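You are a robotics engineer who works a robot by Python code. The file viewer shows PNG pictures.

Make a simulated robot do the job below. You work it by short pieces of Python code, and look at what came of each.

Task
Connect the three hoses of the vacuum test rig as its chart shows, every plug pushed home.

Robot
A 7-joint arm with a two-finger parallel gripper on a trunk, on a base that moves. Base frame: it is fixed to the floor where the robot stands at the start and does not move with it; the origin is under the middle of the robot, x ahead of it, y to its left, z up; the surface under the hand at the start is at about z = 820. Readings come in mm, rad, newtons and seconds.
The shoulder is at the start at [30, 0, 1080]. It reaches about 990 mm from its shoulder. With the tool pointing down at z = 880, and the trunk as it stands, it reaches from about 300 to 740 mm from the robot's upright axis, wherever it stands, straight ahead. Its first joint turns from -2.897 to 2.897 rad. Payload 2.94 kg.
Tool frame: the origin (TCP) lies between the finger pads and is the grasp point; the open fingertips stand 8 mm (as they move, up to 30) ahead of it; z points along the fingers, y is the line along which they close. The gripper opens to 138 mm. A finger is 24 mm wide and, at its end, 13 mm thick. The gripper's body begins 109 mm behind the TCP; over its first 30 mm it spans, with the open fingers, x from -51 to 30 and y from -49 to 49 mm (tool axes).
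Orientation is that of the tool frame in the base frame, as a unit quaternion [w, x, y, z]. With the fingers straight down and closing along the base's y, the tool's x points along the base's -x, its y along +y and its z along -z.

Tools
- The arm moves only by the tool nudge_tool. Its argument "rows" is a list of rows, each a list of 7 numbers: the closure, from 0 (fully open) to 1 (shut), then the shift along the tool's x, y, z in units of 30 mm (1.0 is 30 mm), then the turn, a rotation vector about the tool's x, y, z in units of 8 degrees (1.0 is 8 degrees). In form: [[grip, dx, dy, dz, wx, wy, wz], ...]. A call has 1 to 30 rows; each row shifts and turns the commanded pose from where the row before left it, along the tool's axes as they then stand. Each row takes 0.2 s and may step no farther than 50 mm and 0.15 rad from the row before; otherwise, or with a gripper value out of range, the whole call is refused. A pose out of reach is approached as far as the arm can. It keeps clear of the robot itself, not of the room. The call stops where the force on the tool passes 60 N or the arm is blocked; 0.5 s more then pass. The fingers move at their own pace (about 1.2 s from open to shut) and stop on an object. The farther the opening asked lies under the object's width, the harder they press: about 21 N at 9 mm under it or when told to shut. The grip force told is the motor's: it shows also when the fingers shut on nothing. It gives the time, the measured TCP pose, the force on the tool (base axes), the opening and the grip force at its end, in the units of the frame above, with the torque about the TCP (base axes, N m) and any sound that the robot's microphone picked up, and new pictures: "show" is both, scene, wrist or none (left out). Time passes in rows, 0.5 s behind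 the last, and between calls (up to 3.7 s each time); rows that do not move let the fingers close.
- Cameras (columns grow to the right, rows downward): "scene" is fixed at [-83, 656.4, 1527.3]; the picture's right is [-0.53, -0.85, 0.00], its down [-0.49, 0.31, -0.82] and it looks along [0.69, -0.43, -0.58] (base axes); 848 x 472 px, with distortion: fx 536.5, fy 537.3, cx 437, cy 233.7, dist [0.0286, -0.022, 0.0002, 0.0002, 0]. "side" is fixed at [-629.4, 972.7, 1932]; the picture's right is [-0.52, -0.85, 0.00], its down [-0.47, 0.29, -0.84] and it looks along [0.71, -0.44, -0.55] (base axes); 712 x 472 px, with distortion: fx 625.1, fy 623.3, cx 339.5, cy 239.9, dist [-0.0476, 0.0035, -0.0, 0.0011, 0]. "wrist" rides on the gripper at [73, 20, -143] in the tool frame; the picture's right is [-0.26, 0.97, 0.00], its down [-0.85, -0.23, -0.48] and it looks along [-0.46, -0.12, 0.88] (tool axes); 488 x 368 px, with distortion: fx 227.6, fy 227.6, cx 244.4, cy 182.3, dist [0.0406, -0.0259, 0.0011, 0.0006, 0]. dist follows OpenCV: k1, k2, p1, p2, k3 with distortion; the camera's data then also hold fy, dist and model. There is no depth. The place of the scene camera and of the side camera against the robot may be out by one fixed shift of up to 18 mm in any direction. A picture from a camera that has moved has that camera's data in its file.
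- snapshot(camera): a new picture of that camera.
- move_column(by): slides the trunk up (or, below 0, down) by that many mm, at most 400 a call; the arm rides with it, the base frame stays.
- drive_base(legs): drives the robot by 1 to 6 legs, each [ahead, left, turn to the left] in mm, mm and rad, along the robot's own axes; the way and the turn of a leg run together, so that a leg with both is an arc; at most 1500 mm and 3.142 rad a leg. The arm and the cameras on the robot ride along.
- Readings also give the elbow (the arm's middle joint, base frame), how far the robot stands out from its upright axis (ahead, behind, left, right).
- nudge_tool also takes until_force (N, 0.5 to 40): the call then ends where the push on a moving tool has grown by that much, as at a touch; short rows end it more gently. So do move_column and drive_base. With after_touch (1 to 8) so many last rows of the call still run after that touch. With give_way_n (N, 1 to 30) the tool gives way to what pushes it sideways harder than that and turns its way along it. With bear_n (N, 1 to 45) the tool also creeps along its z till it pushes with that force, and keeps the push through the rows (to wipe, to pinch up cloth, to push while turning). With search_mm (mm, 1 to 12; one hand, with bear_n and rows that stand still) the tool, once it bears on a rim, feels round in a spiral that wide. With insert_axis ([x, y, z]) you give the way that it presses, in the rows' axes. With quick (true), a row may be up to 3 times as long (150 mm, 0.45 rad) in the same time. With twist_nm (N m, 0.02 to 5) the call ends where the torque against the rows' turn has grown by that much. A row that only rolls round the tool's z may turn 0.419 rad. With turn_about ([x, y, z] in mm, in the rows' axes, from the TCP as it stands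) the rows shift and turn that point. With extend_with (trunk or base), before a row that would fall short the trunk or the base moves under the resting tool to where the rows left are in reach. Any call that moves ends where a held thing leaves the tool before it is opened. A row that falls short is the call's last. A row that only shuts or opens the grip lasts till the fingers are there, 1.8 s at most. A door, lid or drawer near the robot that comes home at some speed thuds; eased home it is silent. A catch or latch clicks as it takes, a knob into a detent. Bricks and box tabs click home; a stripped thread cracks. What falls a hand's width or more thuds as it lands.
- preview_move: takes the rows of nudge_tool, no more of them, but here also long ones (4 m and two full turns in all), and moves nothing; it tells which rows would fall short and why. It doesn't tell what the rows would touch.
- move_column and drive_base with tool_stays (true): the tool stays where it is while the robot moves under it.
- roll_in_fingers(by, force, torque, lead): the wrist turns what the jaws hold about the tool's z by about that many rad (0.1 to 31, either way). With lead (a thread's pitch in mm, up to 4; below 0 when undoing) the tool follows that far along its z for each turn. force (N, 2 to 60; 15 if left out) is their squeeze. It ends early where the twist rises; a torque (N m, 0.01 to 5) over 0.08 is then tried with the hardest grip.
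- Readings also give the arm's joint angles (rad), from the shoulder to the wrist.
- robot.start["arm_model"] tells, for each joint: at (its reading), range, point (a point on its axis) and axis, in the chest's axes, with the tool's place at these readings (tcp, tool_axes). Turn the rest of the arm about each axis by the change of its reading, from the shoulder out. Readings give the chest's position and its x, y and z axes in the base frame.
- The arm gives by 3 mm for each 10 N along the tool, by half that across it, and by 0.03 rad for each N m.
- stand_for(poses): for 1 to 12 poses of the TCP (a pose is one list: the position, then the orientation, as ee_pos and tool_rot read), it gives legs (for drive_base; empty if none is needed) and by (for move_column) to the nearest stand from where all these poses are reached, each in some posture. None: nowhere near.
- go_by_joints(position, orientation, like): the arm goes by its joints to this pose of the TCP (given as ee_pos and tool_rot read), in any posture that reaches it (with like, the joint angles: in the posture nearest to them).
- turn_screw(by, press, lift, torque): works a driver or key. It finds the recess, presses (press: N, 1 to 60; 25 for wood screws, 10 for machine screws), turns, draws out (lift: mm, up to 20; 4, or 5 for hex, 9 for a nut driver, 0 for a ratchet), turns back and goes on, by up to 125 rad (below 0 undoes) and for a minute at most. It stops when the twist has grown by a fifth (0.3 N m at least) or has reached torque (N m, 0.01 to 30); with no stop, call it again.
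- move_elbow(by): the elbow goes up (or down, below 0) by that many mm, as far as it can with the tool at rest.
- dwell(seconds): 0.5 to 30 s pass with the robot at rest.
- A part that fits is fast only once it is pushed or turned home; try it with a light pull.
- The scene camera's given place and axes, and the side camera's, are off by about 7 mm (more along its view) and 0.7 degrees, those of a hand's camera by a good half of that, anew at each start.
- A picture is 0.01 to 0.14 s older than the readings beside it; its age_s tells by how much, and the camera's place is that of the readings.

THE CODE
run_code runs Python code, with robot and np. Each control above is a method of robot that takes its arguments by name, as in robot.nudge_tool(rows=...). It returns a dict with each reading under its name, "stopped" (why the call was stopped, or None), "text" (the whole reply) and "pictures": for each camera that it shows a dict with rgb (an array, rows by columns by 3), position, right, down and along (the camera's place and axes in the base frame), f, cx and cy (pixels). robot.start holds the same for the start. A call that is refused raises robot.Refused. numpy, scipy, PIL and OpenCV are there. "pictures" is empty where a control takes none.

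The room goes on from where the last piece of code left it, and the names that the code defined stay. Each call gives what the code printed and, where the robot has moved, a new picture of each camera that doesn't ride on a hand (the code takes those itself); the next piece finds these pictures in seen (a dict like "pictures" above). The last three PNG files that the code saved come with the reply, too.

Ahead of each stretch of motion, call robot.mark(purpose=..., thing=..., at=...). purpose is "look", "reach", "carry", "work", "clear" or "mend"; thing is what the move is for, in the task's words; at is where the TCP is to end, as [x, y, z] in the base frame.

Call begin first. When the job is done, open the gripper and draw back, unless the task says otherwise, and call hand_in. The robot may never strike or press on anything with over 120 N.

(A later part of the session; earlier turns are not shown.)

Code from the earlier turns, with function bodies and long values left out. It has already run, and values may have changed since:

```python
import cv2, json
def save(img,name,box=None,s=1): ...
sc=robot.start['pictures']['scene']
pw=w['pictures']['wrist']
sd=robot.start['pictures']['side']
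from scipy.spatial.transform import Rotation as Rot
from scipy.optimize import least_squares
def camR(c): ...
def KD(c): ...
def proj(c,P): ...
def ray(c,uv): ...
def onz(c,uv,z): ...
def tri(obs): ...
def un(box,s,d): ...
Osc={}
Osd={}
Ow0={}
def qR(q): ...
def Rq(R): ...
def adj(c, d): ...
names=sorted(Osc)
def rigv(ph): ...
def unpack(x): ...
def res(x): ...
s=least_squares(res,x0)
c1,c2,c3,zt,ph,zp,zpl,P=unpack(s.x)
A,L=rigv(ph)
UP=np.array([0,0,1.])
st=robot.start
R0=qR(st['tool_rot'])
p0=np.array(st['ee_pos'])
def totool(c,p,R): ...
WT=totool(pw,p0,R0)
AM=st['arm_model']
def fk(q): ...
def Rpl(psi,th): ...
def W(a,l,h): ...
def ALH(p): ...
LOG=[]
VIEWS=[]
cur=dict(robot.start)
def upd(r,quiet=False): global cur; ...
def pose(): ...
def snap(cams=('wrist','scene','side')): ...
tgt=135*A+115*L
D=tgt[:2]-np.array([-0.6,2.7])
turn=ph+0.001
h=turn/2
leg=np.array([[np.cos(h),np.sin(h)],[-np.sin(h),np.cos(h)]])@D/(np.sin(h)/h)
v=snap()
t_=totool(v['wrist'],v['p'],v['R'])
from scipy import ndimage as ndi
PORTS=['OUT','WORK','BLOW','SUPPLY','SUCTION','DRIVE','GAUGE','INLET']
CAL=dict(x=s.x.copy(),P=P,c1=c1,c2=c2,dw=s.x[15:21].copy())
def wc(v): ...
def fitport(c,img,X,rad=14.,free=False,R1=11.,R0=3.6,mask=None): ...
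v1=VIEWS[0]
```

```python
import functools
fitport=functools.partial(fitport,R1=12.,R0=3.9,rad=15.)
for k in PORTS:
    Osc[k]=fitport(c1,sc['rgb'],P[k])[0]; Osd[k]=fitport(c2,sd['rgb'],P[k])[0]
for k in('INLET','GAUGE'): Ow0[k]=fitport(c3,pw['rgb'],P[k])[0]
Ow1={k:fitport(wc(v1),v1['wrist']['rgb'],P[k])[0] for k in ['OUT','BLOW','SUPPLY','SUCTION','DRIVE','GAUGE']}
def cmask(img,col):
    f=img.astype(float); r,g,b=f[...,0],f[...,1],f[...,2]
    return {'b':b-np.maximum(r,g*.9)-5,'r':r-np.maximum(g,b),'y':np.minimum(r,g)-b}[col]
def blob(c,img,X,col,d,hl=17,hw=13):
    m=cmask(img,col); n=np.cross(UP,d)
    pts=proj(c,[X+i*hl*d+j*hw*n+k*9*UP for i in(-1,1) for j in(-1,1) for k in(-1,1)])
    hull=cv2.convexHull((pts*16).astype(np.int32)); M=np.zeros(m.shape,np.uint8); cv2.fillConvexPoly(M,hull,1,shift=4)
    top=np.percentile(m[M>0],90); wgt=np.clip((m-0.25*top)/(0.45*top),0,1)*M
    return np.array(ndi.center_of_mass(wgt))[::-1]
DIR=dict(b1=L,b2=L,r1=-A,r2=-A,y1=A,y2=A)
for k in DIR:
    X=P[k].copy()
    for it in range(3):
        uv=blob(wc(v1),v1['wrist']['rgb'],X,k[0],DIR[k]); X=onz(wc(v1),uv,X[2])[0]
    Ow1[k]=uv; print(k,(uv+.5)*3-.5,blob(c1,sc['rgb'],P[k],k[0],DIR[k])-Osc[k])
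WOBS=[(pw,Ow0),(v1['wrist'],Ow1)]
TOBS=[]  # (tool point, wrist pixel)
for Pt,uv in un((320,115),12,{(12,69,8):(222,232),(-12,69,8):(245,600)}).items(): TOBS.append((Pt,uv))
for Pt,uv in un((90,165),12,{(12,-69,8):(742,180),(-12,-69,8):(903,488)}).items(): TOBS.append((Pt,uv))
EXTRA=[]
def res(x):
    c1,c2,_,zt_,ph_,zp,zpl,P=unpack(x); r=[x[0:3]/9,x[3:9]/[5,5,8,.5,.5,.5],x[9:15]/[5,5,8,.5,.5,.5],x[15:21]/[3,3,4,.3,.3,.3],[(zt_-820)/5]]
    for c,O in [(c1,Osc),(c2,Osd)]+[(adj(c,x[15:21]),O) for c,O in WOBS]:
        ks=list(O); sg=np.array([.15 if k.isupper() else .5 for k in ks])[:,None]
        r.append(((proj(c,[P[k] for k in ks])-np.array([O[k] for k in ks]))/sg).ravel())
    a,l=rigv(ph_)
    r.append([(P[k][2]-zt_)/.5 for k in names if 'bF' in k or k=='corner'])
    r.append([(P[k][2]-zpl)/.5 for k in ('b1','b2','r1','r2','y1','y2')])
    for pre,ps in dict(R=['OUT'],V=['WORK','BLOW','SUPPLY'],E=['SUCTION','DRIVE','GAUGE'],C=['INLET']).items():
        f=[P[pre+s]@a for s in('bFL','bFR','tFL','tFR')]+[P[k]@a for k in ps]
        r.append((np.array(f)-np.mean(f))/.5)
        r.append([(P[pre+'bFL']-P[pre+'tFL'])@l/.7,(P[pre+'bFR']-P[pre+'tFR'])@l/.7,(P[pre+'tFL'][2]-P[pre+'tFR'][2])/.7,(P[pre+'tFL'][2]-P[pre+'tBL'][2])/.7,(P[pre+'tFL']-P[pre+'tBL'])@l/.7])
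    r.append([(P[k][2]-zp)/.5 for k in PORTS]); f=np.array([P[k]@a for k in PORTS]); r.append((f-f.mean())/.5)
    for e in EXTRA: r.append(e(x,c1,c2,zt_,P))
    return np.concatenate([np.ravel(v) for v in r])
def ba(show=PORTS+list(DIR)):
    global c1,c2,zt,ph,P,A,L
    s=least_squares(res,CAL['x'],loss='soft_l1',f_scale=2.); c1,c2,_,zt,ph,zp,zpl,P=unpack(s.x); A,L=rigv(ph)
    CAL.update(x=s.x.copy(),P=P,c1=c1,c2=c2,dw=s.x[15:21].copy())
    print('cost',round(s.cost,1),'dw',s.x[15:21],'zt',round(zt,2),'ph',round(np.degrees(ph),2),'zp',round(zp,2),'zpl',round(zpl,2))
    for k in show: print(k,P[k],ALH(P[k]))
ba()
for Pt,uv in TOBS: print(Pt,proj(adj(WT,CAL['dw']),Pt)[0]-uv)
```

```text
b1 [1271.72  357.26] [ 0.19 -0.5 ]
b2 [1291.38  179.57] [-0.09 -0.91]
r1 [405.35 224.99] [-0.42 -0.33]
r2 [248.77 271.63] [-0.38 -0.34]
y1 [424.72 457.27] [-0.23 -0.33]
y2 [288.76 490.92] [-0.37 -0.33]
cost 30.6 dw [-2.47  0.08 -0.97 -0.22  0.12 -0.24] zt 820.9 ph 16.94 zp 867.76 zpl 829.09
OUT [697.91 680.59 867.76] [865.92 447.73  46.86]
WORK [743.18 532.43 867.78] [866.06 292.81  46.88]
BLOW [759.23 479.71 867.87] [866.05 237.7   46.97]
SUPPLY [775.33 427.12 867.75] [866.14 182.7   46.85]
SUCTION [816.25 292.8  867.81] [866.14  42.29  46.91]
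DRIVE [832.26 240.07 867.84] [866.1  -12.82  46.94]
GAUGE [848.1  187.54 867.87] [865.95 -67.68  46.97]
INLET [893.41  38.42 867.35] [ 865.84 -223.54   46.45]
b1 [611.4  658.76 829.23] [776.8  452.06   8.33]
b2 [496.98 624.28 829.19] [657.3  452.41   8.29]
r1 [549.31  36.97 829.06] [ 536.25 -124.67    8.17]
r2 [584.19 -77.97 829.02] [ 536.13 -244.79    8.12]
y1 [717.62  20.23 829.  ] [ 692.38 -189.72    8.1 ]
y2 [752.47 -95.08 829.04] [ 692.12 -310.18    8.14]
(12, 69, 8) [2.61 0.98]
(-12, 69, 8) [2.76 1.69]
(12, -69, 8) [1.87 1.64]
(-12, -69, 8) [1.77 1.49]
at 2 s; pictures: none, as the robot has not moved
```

```python
from math import comb
MOUNTS=[WT,t_]
def mount():
    p=np.mean([m['position'] for m in MOUNTS],0); R=np.mean([camR(m) for m in MOUNTS],0); U,_,Vt=np.linalg.svd(R); return p,U@Vt
def snap(cams=('wrist','scene','side')):
    v={}
    for c in cams: v[c]=robot.snapshot(camera=c)['pictures'][c]
    p,R=np.array(cur['ee_pos'],float),qR(cur['tool_rot'])
    MOUNTS.append(totool(v['wrist'],p,R)); mp,mR=mount()
    v['R']=camR(v['wrist']).T@mR; v['p']=v['wrist']['position']-v['R']@mp
    v['w']=cur['gripper_width']; VIEWS.append(v); return v
def pose(): return VIEWS[-1]['p'].copy(),VIEWS[-1]['R'].copy()
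def angles(R):
    y=R[:,1]; d=np.cross(y,UP); d/=np.linalg.norm(d)
    return np.arctan2(d@L,d@A),np.arctan2(R[:,2]@d,-R[2,2])
def bez(C,s):
    n=len(C)-1; return sum(comb(n,i)*(s**i*(1-s)**(n-i))[:,None]*C[i] for i in range(n+1))
def ease(n,e=.25):
    t=np.linspace(0,1,1001); vv=np.minimum(1,np.minimum(t/e,(1-t)/e)); vv=.12+.88*vv; c=np.cumsum(vv); c=(c-c[0])/(c[-1]-c[0])
    return np.interp(np.linspace(0,1,n+1),t,c)
def torows(ps,Rs,gs):
    return [[float(gs[i])]+[float(u) for u in Rs[i].T@(ps[i+1]-ps[i])/30]+[float(u) for u in np.degrees(Rot.from_matrix(Rs[i].T@Rs[i+1]).as_rotvec())/8] for i in range(len(ps)-1)]
def plan(ctrl,psi,th,g,step=40,rstep=.135,dpsi=None,rspan=(0,1),start=None,n0=2):
    p,R=start or pose(); ps0,th0=angles(R); E=Rot.from_matrix(Rpl(ps0,th0).T@R).as_rotvec()
    dp=(psi-ps0+np.pi)%(2*np.pi)-np.pi
    if dpsi is not None and abs(dp)>1e-3 and np.sign(dp)!=np.sign(dpsi): dp+=np.sign(dpsi)*2*np.pi
    ss=np.linspace(0,1,400); B=bez([p]+[np.array(c,float) for c in ctrl],ss); arc=np.r_[0,np.cumsum(np.linalg.norm(np.diff(B,axis=0),axis=1))]; arc=arc/max(arc[-1],1e-9)
    for n in range(n0,61):
        u=ease(n); ps=np.stack([np.interp(u,arc,B[:,i]) for i in range(3)],1)
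        w_=np.clip((u-rspan[0])/(rspan[1]-rspan[0]),0,1)
        Rs=[Rpl(ps0+dp*k,th0+(th-th0)*k)@Rot.from_rotvec(E*(1-k)).as_matrix() for k in w_]
        rows=torows(ps,Rs,[g]*n); a=np.array(rows)
        if np.linalg.norm(a[:,1:4],axis=1).max()*30<=step and np.radians(8*np.linalg.norm(a[:,4:],axis=1).max())<=rstep: break
    plan.ps,plan.Rs=ps,Rs
    return rows
def run(rows,**kw):
    r=upd(robot.nudge_tool(rows=rows,**kw)); v=snap(); print('pose ALH',ALH(v['p']),'psi,th',np.degrees(angles(v['R'])),'roll',round(np.degrees(np.arcsin(v['R'][2,1])),2)); return v
def mark(purpose,thing,at): robot.mark(purpose=purpose,thing=thing,at=[round(float(u),1) for u in at])
VIEWS[-1]['p'],VIEWS[-1]['R']=np.array(cur['ee_pos'],float),qR(cur['tool_rot'])
v=snap()
TH=np.radians(20); GO=0.70
Rg=Rpl(np.pi/2,TH)
pre=P['b1']-4*L-Rg[:,2]*(24+55)
rows=plan([W(720,300,260),pre-Rg[:,2]*70,pre],np.pi/2,TH,GO,rspan=(0,.92))
print(len(rows),ALH(pre)); print(robot.preview_move(rows=rows)['text'])
```

```text
17 [776.8  421.04  82.57]
every row is in reach
at 2 s; pictures: scene, side
```

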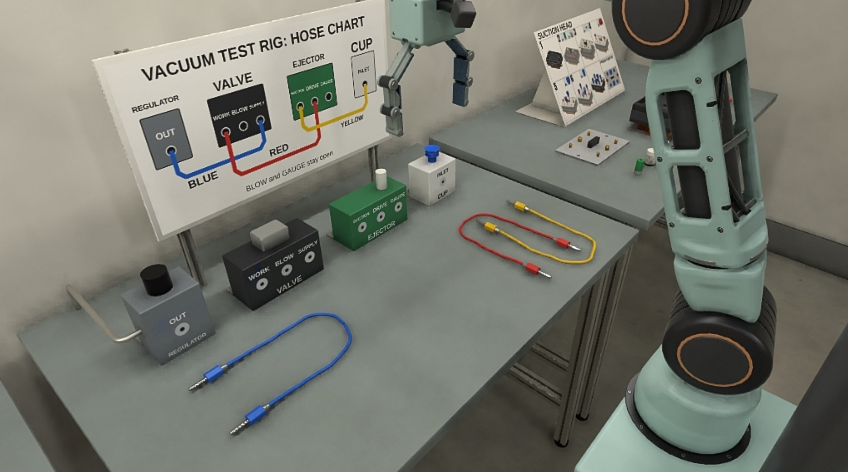

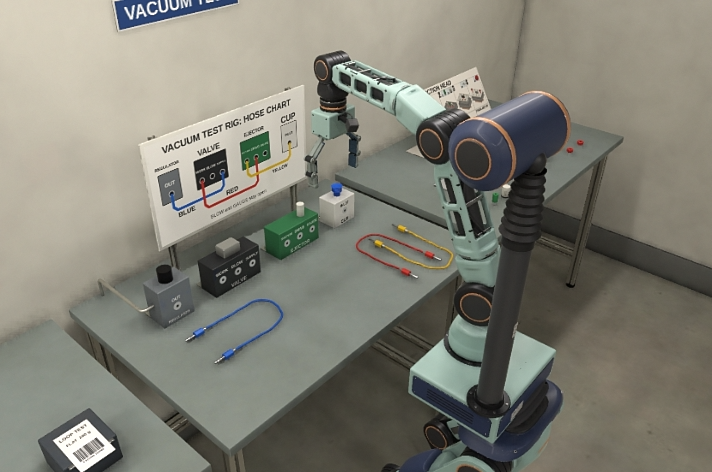

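```python
mark('reach','blue hose plug',pre+Rg[:,2]*55)
v=run(rows); save(v['wrist']['rgb'],'a.png',None,3)
print(MOUNTS[-1]['position'])
```

```text
t: 5.9
ee_pos: [621.3, 630.4, 904.5]
tool_rot: [-0.103, 0.793, -0.585, -0.138]
ft_force: [0.3, 0.2, -1.4]
moment: [-0.02, 0.0, 0.0]
gripper_width: 42.0
grasp_force: 0.1
joint angles: [-0.248, 0.956, 0.164, 1.011, 0.22, 1.07, -1.326]
elbow: [388.6, 326.6, 1259.3]
joints allow a turn about the tool's z of: [4.538, -2.094]
trunk travel left (down, up): [-300.0, 154.0]
robot x, y, heading: [89.7, 147.5, 0.299]
stands out: [693.0, 283.0, 323.0, 283.0]
chest position: [95.5, 149.0, 1080.8]
chest axes: [[0.9547, 0.2976, 0.0], [-0.2976, 0.9547, 0.0], [0.0, 0.0, 1.0]]
ALH [778.01 422.04  83.6 ] F(alh) [ 0.35  0.1  -1.4 ]
pose ALH [779.68 421.22  83.01] psi,th [90.08 19.99] roll -0.1
[  73.92   18.52 -142.98]
at 6 s; pictures: scene, side, a.png
```

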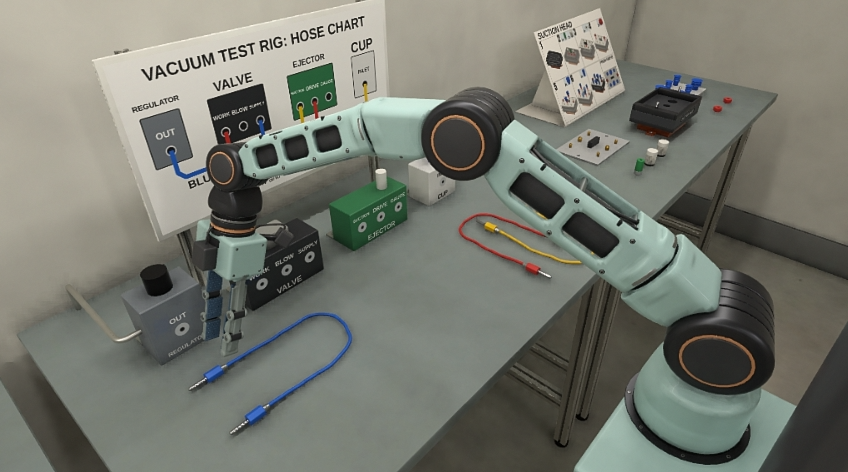

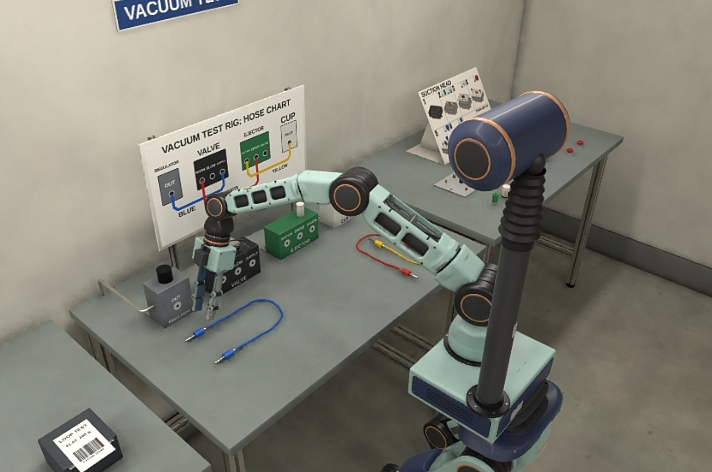

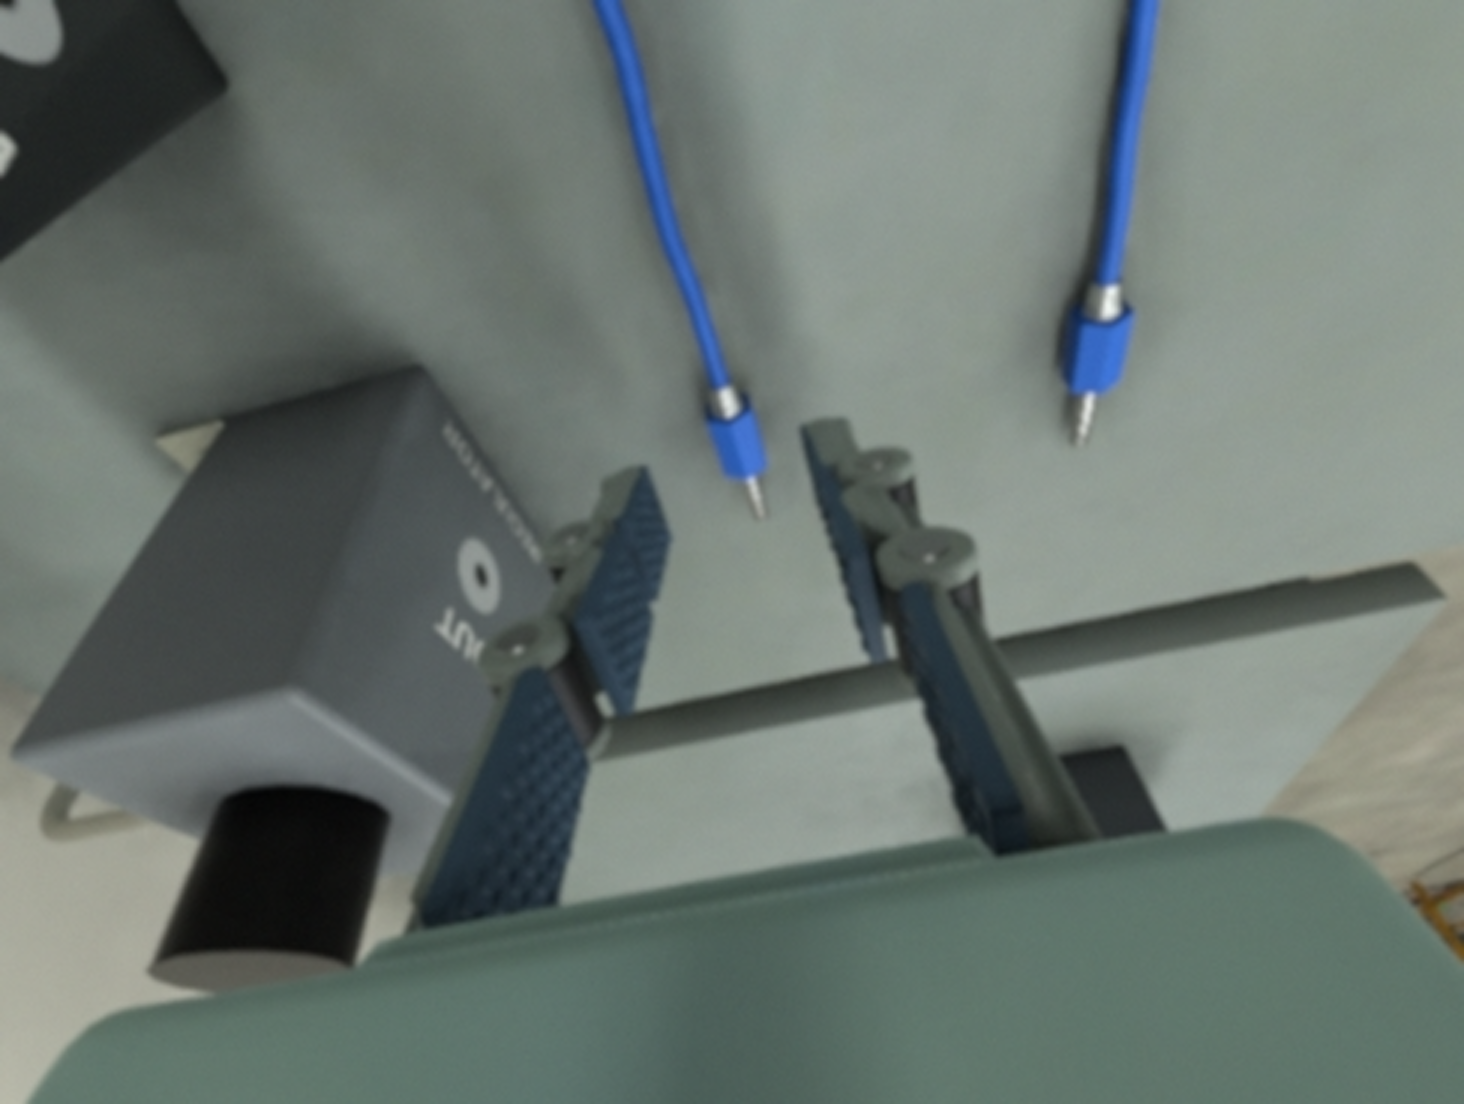

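```python
v2=v
save(v['wrist']['rgb'],'a.png',(190,115,310,205),12)
save(v['scene']['rgb'],'b.png',(175,280,275,400),10)
save(v['wrist']['rgb'],'c.png',(330,80,400,160),12)
c=wc(v)
for k in ['OUT','RbFR','RtFR','VbFL','b1','b1t','b2','b2t']: print(k,(proj(c,P[k])[0]+.5)*3-.5)
print(fitport(c,v['wrist']['rgb'],P['OUT']))
```

```text
OUT [488.46 568.4 ]
RbFR [433.21 357.49]
RtFR [310.26 687.85]
VbFL [236.83  71.09]
b1 [751.69 433.67]
b1t [773.14 514.38]
b2 [1115.67  341.71]
b2t [1091.58  441.21]
(array([159.79, 191.56]), array([-3.21,  5.52,  0.95]), np.float64(0.15962159538547743))
at 6 s; pictures: a.png, b.png, c.png
```

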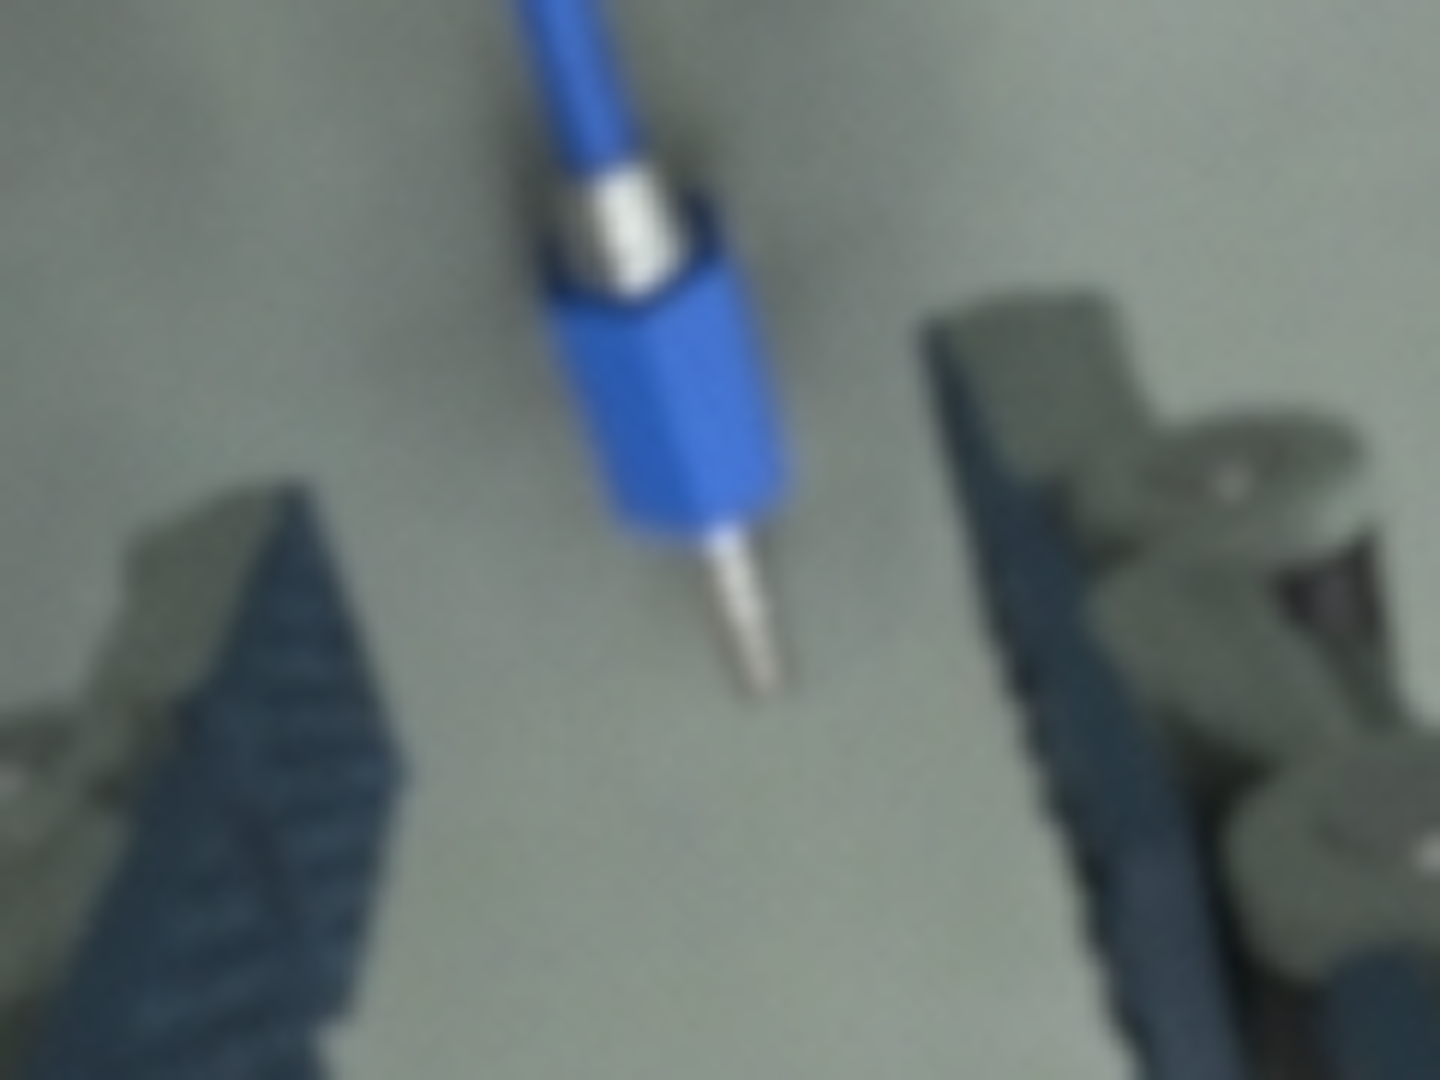

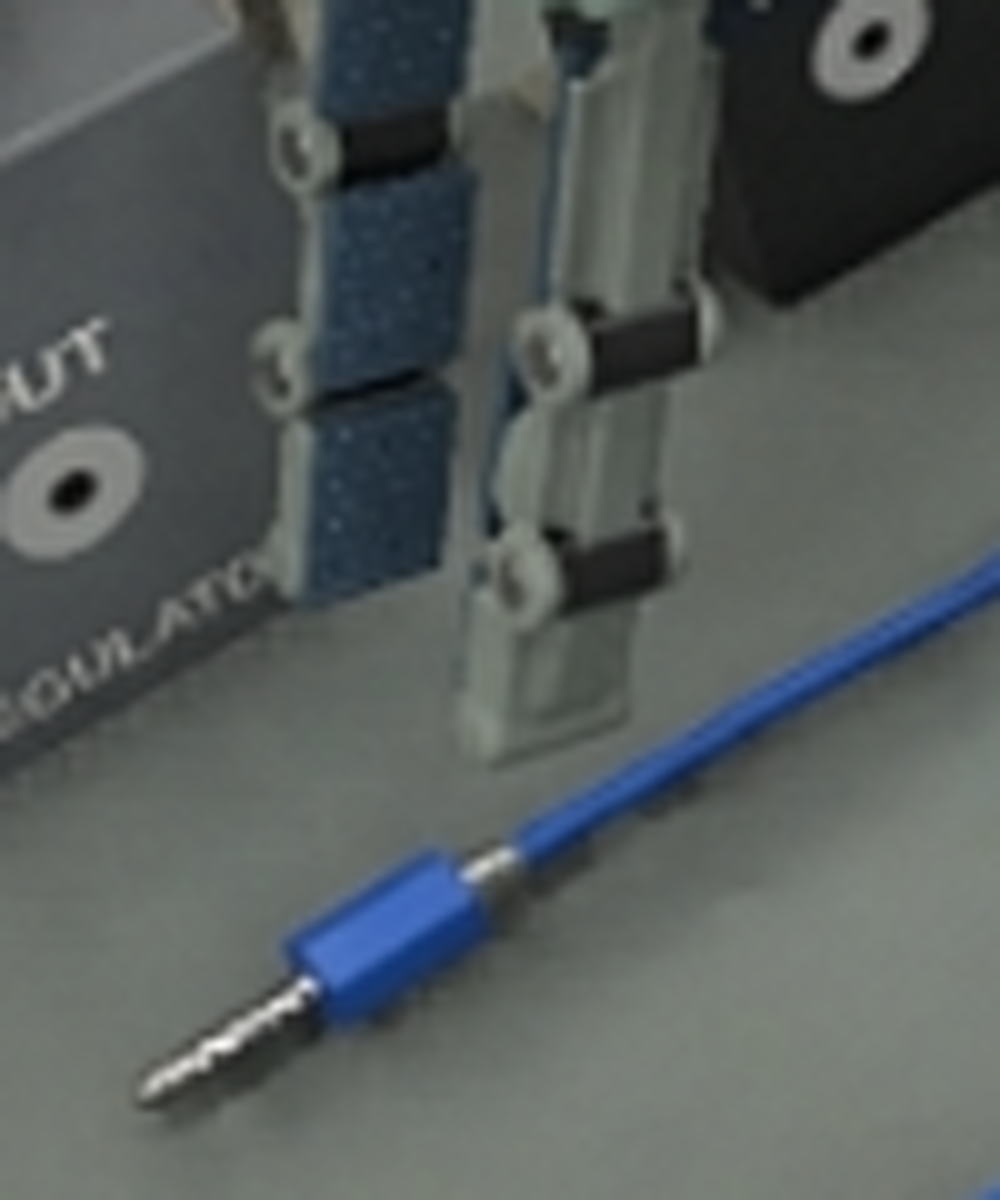

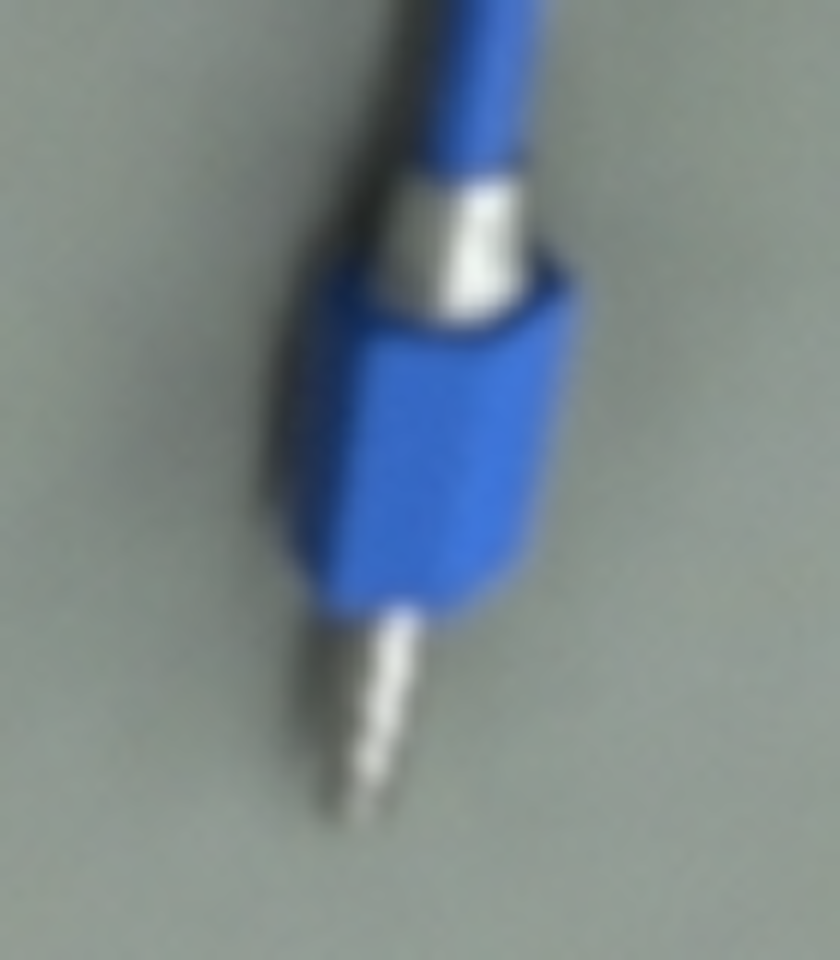

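```python
def blobfit(c,img,X,col,d,z=None):
    X=np.array(X,float)
    for it in range(4):
        uv=blob(c,img,X,col,d); X=onz(c,uv,X[2])[0]
    return uv,X
Ow2=un((0,0),3,dict(RbFR=(421,366),RtFR=(293,693),VbFL=(228,82)))
Ow2['OUT']=fitport(c,v['wrist']['rgb'],P['OUT'])[0]
Ow2.update(un((190,115),12,dict(b1=(668,370),b1t=(768,700)))); Ow2.update(un((330,80),12,dict(b2=(432,420),b2t=(357,828))))
for k in('b1','b2'): print(k,Ow2[k],blobfit(c,v['wrist']['rgb'],P[k],'b',L)[0])
WOBS.append((v['wrist'],Ow2))
ba(PORTS+['b1','b1t','b2','b2t'])
def wt():
    mp,mR=mount(); c=dict(WT); c['position']=mp; c['right'],c['down'],c['along']=mR; return adj(c,CAL['dw'])
for Pt,uv in TOBS: print(Pt,proj(wt(),Pt)[0]-uv)
F=un((190,115),12,dict(mp=(303,478),mm=(412,768),pp=(918,322))); Fs=un((175,280),10,dict(mm=(305,612),mp=(441,568)))
for k in Fs:
    X=tri([(c1,Fs[k]),(wc(v),F[k])]); print(k,(X-v['p'])@v['R'],proj(c1,X)[0]-Fs[k])
for k,x_ in(('mp',12),('mm',-12),('pp',12)):
    d=ray(wt(),F[k])[0]; o=wt()['position']; print(k,o+d*(x_-o[0])/d[0])
print(mount())
```

```text
b1 [245.21 145.38] [246.04 148.07]
b2 [365.54 114.54] [366.12 117.68]
cost 39.0 dw [-0.    0.42 -1.16 -0.41  0.24 -0.38] zt 822.05 ph 17.16 zp 869.11 zpl 828.9
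OUT [698.13 684.27 869.25] [868.92 447.88  47.2 ]
WORK [743.92 536.17 869.18] [868.98 292.86  47.13]
BLOW [760.2  483.45 869.23] [868.98 237.69  47.19]
SUPPLY [776.49 430.9  869.11] [869.04 182.67  47.06]
SUCTION [817.89 296.68 869.14] [869.01  42.21  47.09]
DRIVE [834.1  243.98 869.16] [868.95 -12.93  47.12]
GAUGE [850.21 191.43 869.14] [868.85 -67.9   47.09]
INLET [896.17  42.28 868.59] [ 868.77 -223.97   46.54]
b1 [613.2  662.09 828.99] [781.23 451.74   6.95]
b1t [601.09 703.16 828.76] [781.76 494.56   6.72]
b2 [498.29 626.92 828.84] [661.05 452.03   6.79]
b2t [486.07 668.52 829.03] [661.65 495.38   6.99]
(12, 69, 8) [-1.05 -0.27]
(-12, 69, 8) [-0.83  0.21]
(12, -69, 8) [-0.09 -0.33]
(-12, -69, 8) [-0.19 -0.59]
mm [-12.47 -21.26  30.18] [0.17 0.11]
mp [ 11.07 -21.68  29.67] [0.19 0.1 ]
mp [ 12.   -20.96  27.74]
mm [-12.   -20.9   29.73]
pp [12.   21.46 28.05]
(array([  72.58,   19.94, -143.47]), array([[-0.26,  0.96,  0.  ],
       [-0.85, -0.23, -0.48],
       [-0.46, -0.13,  0.88]]))
at 6 s; pictures: none, as the robot has not moved
```

```python
def ex_f(x,c1,c2,zt_,P):
    mp,mR=mount(); c=dict(WT); c['position']=mp; c['right'],c['down'],c['along']=mR; c=adj(c,x[15:21])
    r=[(proj(c,Pt)[0]-uv)/.7 for Pt,uv in TOBS]
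    for k,Pt in(('mp',(12,-21,29)),('mm',(-12,-21,29)),('pp',(12,21,29))):
        r.append((proj(c,Pt)[0]-F[k])/.8)
        if k in Fs: r.append((proj(c1,v2['p']+v2['R']@np.array(Pt))[0]-Fs[k])/.6)
    return np.concatenate(r)
EXTRA.append(ex_f); ba(PORTS+['b1','b1t','b2','b2t'])
c=wc(v2); e=un((190,115),12,dict(r=(640,315),f=(700,540),sl=(552,300),sr=(728,258),fer=(606,170)))
for k,h in(('r',16.5),('f',16.5),('sl',12),('sr',12),('fer',8)): print(k,ALH(onz(c,e[k],zt+h)[0]))
```

```text
cost 41.7 dw [-0.3   0.14 -0.93 -0.43  0.24 -0.35] zt 822.24 ph 17.13 zp 869.19 zpl 828.91
OUT [698.22 683.69 869.35] [868.59 447.76  47.12]
WORK [743.89 535.66 869.28] [868.64 292.85  47.04]
BLOW [760.13 482.97 869.32] [868.65 237.71  47.09]
SUPPLY [776.38 430.44 869.19] [868.71 182.73  46.96]
SUCTION [817.68 296.27 869.23] [868.67  42.34  46.99]
DRIVE [833.85 243.59 869.25] [868.6  -12.76  47.01]
GAUGE [849.98 190.98 869.18] [868.53 -67.79  46.94]
INLET [895.85  41.83 868.64] [ 868.44 -223.84   46.41]
b1 [613.49 661.7  829.03] [781.15 451.7    6.8 ]
b1t [601.43 702.69 828.86] [781.69 494.42   6.62]
b2 [498.72 626.72 828.83] [661.16 452.07   6.59]
b2t [486.59 668.25 829.03] [661.8  495.33   6.8 ]
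r [781.16 437.44  16.5 ]
f [782.22 462.79  16.5 ]
sl [788.19 437.23  12.  ]
sr [773.41 437.56  12.  ]
fer [781.16 429.17   8.  ]
at 6 s; pictures: none, as the robot has not moved
```

```python
def grasp(X,psi,thing,fwd=11.5,up=26.3,gopen=GO,th=TH):
    Rg=Rpl(psi,th); d=np.cos(psi)*A+np.sin(psi)*L; T=X-fwd*d+up*UP
    rows=plan([T-Rg[:,2]*25,T],psi,th,gopen,step=18,rspan=(0,.6))
    rows+=[[gopen,0,0,0,0,0,0],[1,0,0,0,0,0,0]]
    mark('reach',thing,T); print('target',ALH(T),len(rows)); return run(rows)
X=781.3*A+450.5*L+829.0*UP
v=grasp(X,np.radians(89.5),'blue hose plug')
save(v['wrist']['rgb'],'a.png',(170,95,330,245),8)
save(v['scene']['rgb'],'b.png',(170,310,270,410),10)
```

```text
target [781.2  439.    33.06] 6
t: 7.8
ee_pos: [615.7, 650.5, 854.4]
tool_rot: [-0.104, 0.789, -0.589, -0.138]
ft_force: [-1.1, -0.5, -1.0]
mean force: [0.13, -0.33, -0.19]
moment: [0.01, 0.02, 0.05]
gripper_width: 18.1
grasp_force: 20.9
joint angles: [-0.293, 1.038, 0.136, 0.995, 0.246, 0.997, -1.323]
elbow: [391.6, 347.5, 1235.5]
joints allow a turn about the tool's z of: [4.538, -2.094]
trunk travel left (down, up): [-300.0, 154.0]
robot x, y, heading: [89.7, 147.5, 0.299]
stands out: [693.0, 283.0, 344.0, 283.0]
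chest position: [95.5, 149.0, 1081.1]
chest axes: [[0.9547, 0.2976, 0.0], [-0.2976, 0.9547, 0.0], [0.0, 0.0, 1.0]]
ALH [779.96 440.34  32.16] F(alh) [-1.2  -0.15 -1.  ]
pose ALH [780.52 440.87  31.18] psi,th [89.5  19.96] roll -0.05
at 8 s; pictures: scene, side, a.png, b.png
```

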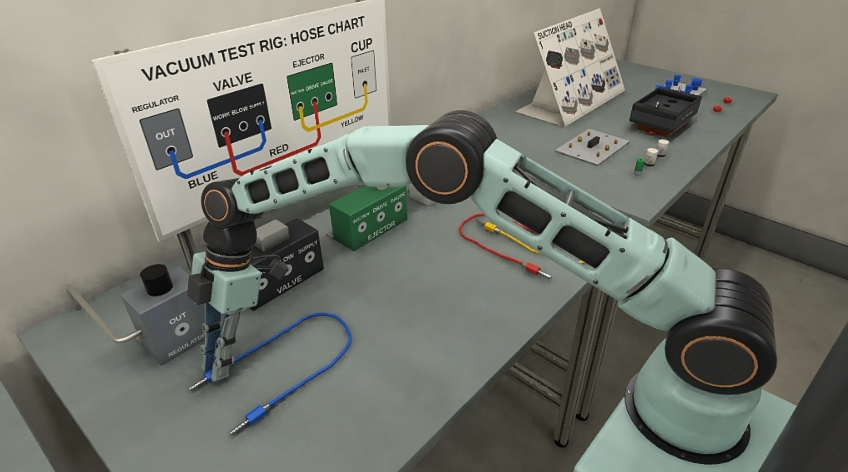

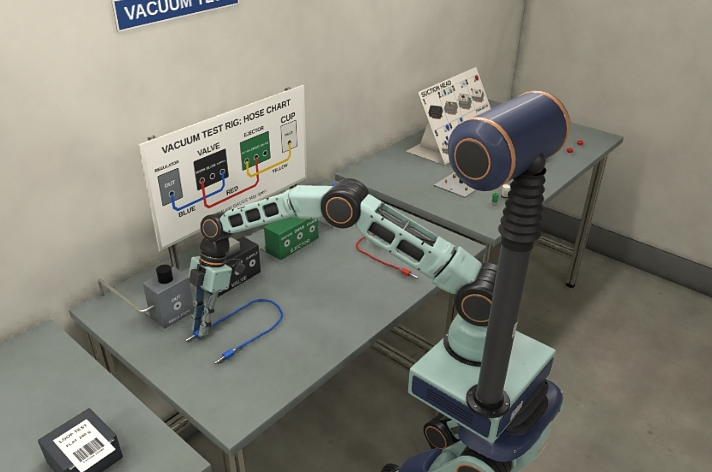

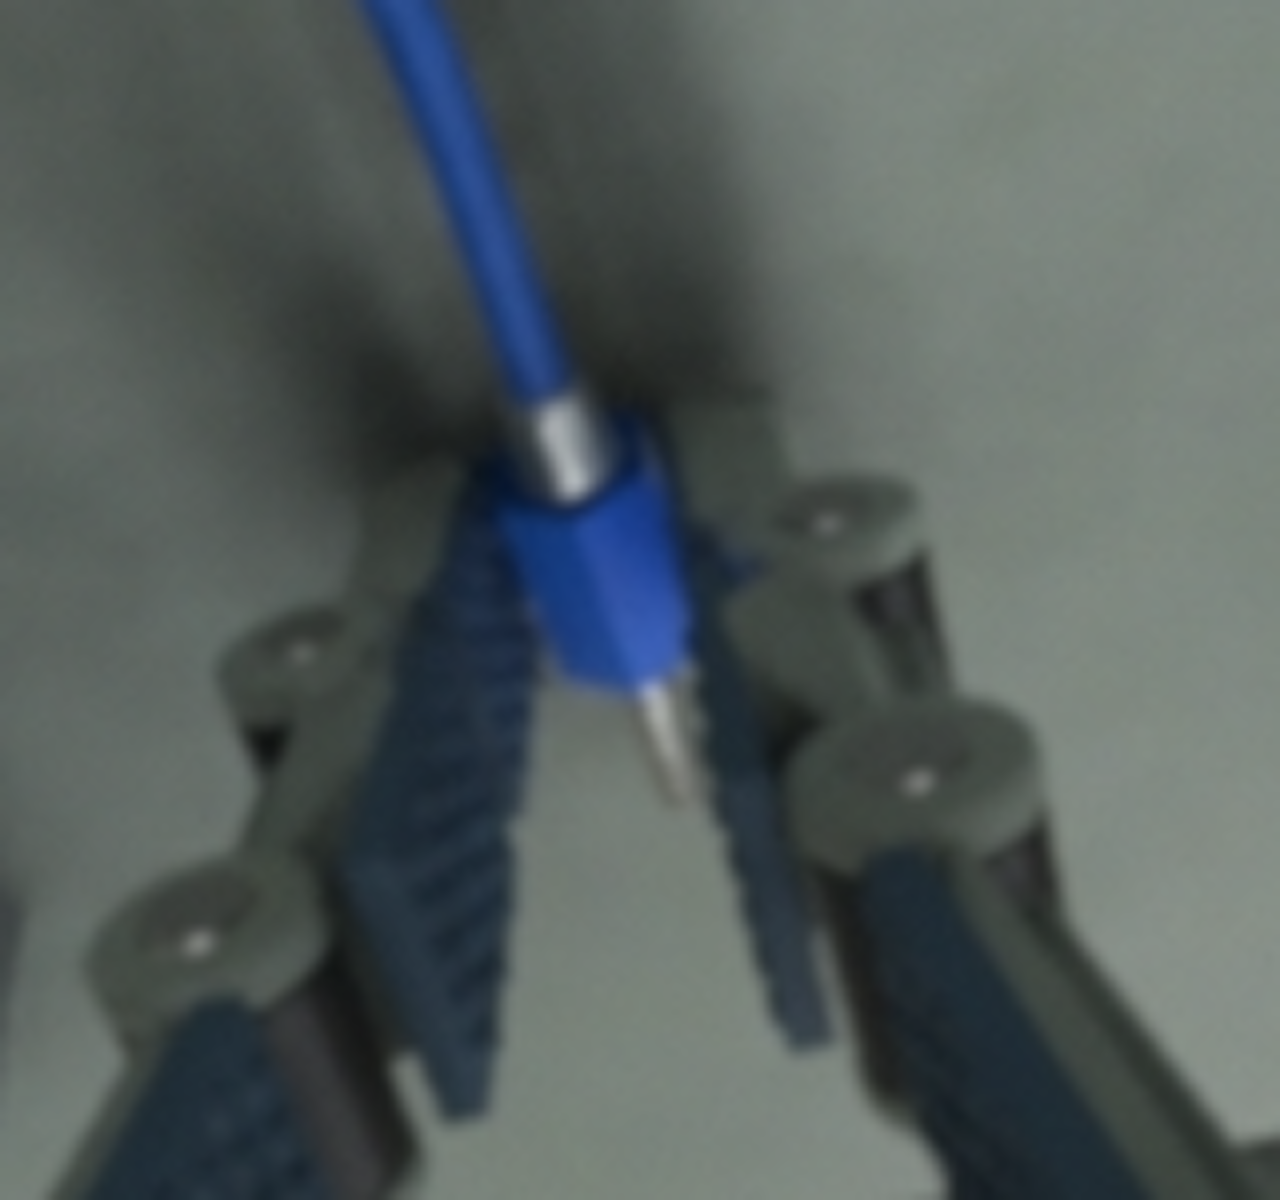

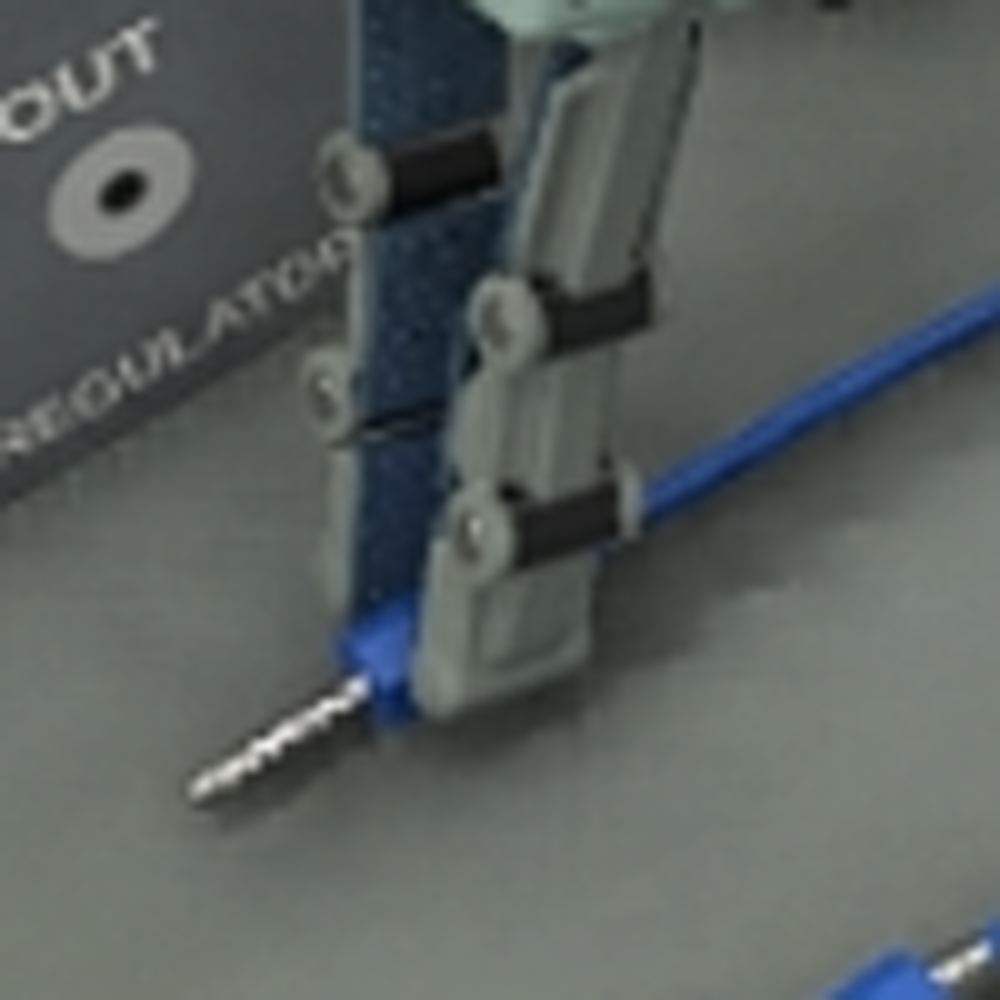

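```python
vg=v
tw=un((170,95),8,{0:(680,803)})[0]; ts=un((170,310),10,{0:(188,800)})[0]
X=tri([(wc(v),tw),(c1,ts)]); tipT=(X-v['p'])@v['R']; print('tip',ALH(X),tipT,proj(c1,X)[0]-ts,tw)
print('on plane',ALH(onz(wc(v),tw,829)[0]),ALH(onz(c1,ts,829)[0]))
tipT=(781.0*A+494.5*L+829*UP-v['p'])@v['R']; print(tipT)
Ri=Rpl(0,TH); T=P['SUPPLY']-20*A-Ri@tipT; p,_=pose()
rows=plan([p+110*UP-15*A,T+100*UP-40*A+40*L,T-25*A+5*UP,T],0,TH,1,step=30,rspan=(.08,.85))
print(len(rows),ALH(T)); print(np.array([ALH(q) for q in plan.ps]))
pv=robot.preview_move(rows=rows)['text']; print(pv)
if 'every row' in pv:
    mark('carry','blue hose plug to valve SUPPLY',T); v=run(rows)
    save(v['wrist']['rgb'],'a.png',None,3)
    save(v['scene']['rgb'],'b.png',(220,190,380,350),7)
```

```text
tip [781.47 494.14   6.34] [-41.59  -0.46  41.53] [-0.19 -0.12] [254.56 194.94]
on plane [781.69 494.     6.76] [780.63 494.15   6.76]
[-42.07   0.01  41.26]
20 [795.06 182.71  71.34]
[[780.52 440.87  31.18]
 [779.92 440.74  35.61]
 [778.79 439.78  43.7 ]
 [777.14 436.74  55.15]
 [775.04 429.98  69.17]
 [772.65 418.06  84.36]
 [770.4  401.84  97.96]
 [768.54 383.47 108.6 ]
 [767.08 363.76 116.56]
 [766.01 343.2  122.08]
 [765.36 322.14 125.33]
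 [765.16 300.84 126.36]
 [765.49 279.56 125.17]
 [766.43 258.56 121.68]
 [768.18 238.17 115.72]
 [771.02 218.9  107.08]
 [775.04 203.03  96.71]
 [779.92 192.15  86.6 ]
 [785.45 185.81  78.23]
 [791.06 183.15  73.02]
 [795.06 182.71  71.34]]
every row is in reach
t: 12.1
ee_pos: [702.4, 406.0, 897.3]
tool_rot: [0.169, -0.148, 0.974, 0.027]
ft_force: [0.6, 1.5, 0.3]
moment: [-0.03, 0.0, -0.03]
gripper_width: 18.1
grasp_force: 20.9
joint angles: [-0.38, 0.684, -0.374, 1.595, 0.36, 0.576, -0.145]
elbow: [325.5, 307.7, 1336.4]
joints allow a turn about the tool's z of: [3.665, -3.84]
trunk travel left (down, up): [-300.0, 154.0]
robot x, y, heading: [89.7, 147.5, 0.299]
stands out: [679.0, 283.0, 283.0, 283.0]
chest position: [95.5, 149.0, 1081.0]
chest axes: [[0.9547, 0.2976, 0.0], [-0.2976, 0.9547, 0.0], [0.0, 0.0001, 1.0]]
ALH [790.81 181.15  75.06] F(alh) [1.02 1.26 0.3 ]
pose ALH [792.5  181.47  73.93] psi,th [ 0.19 19.67] roll 0.16
at 12 s; pictures: scene, side, a.png, b.png
```

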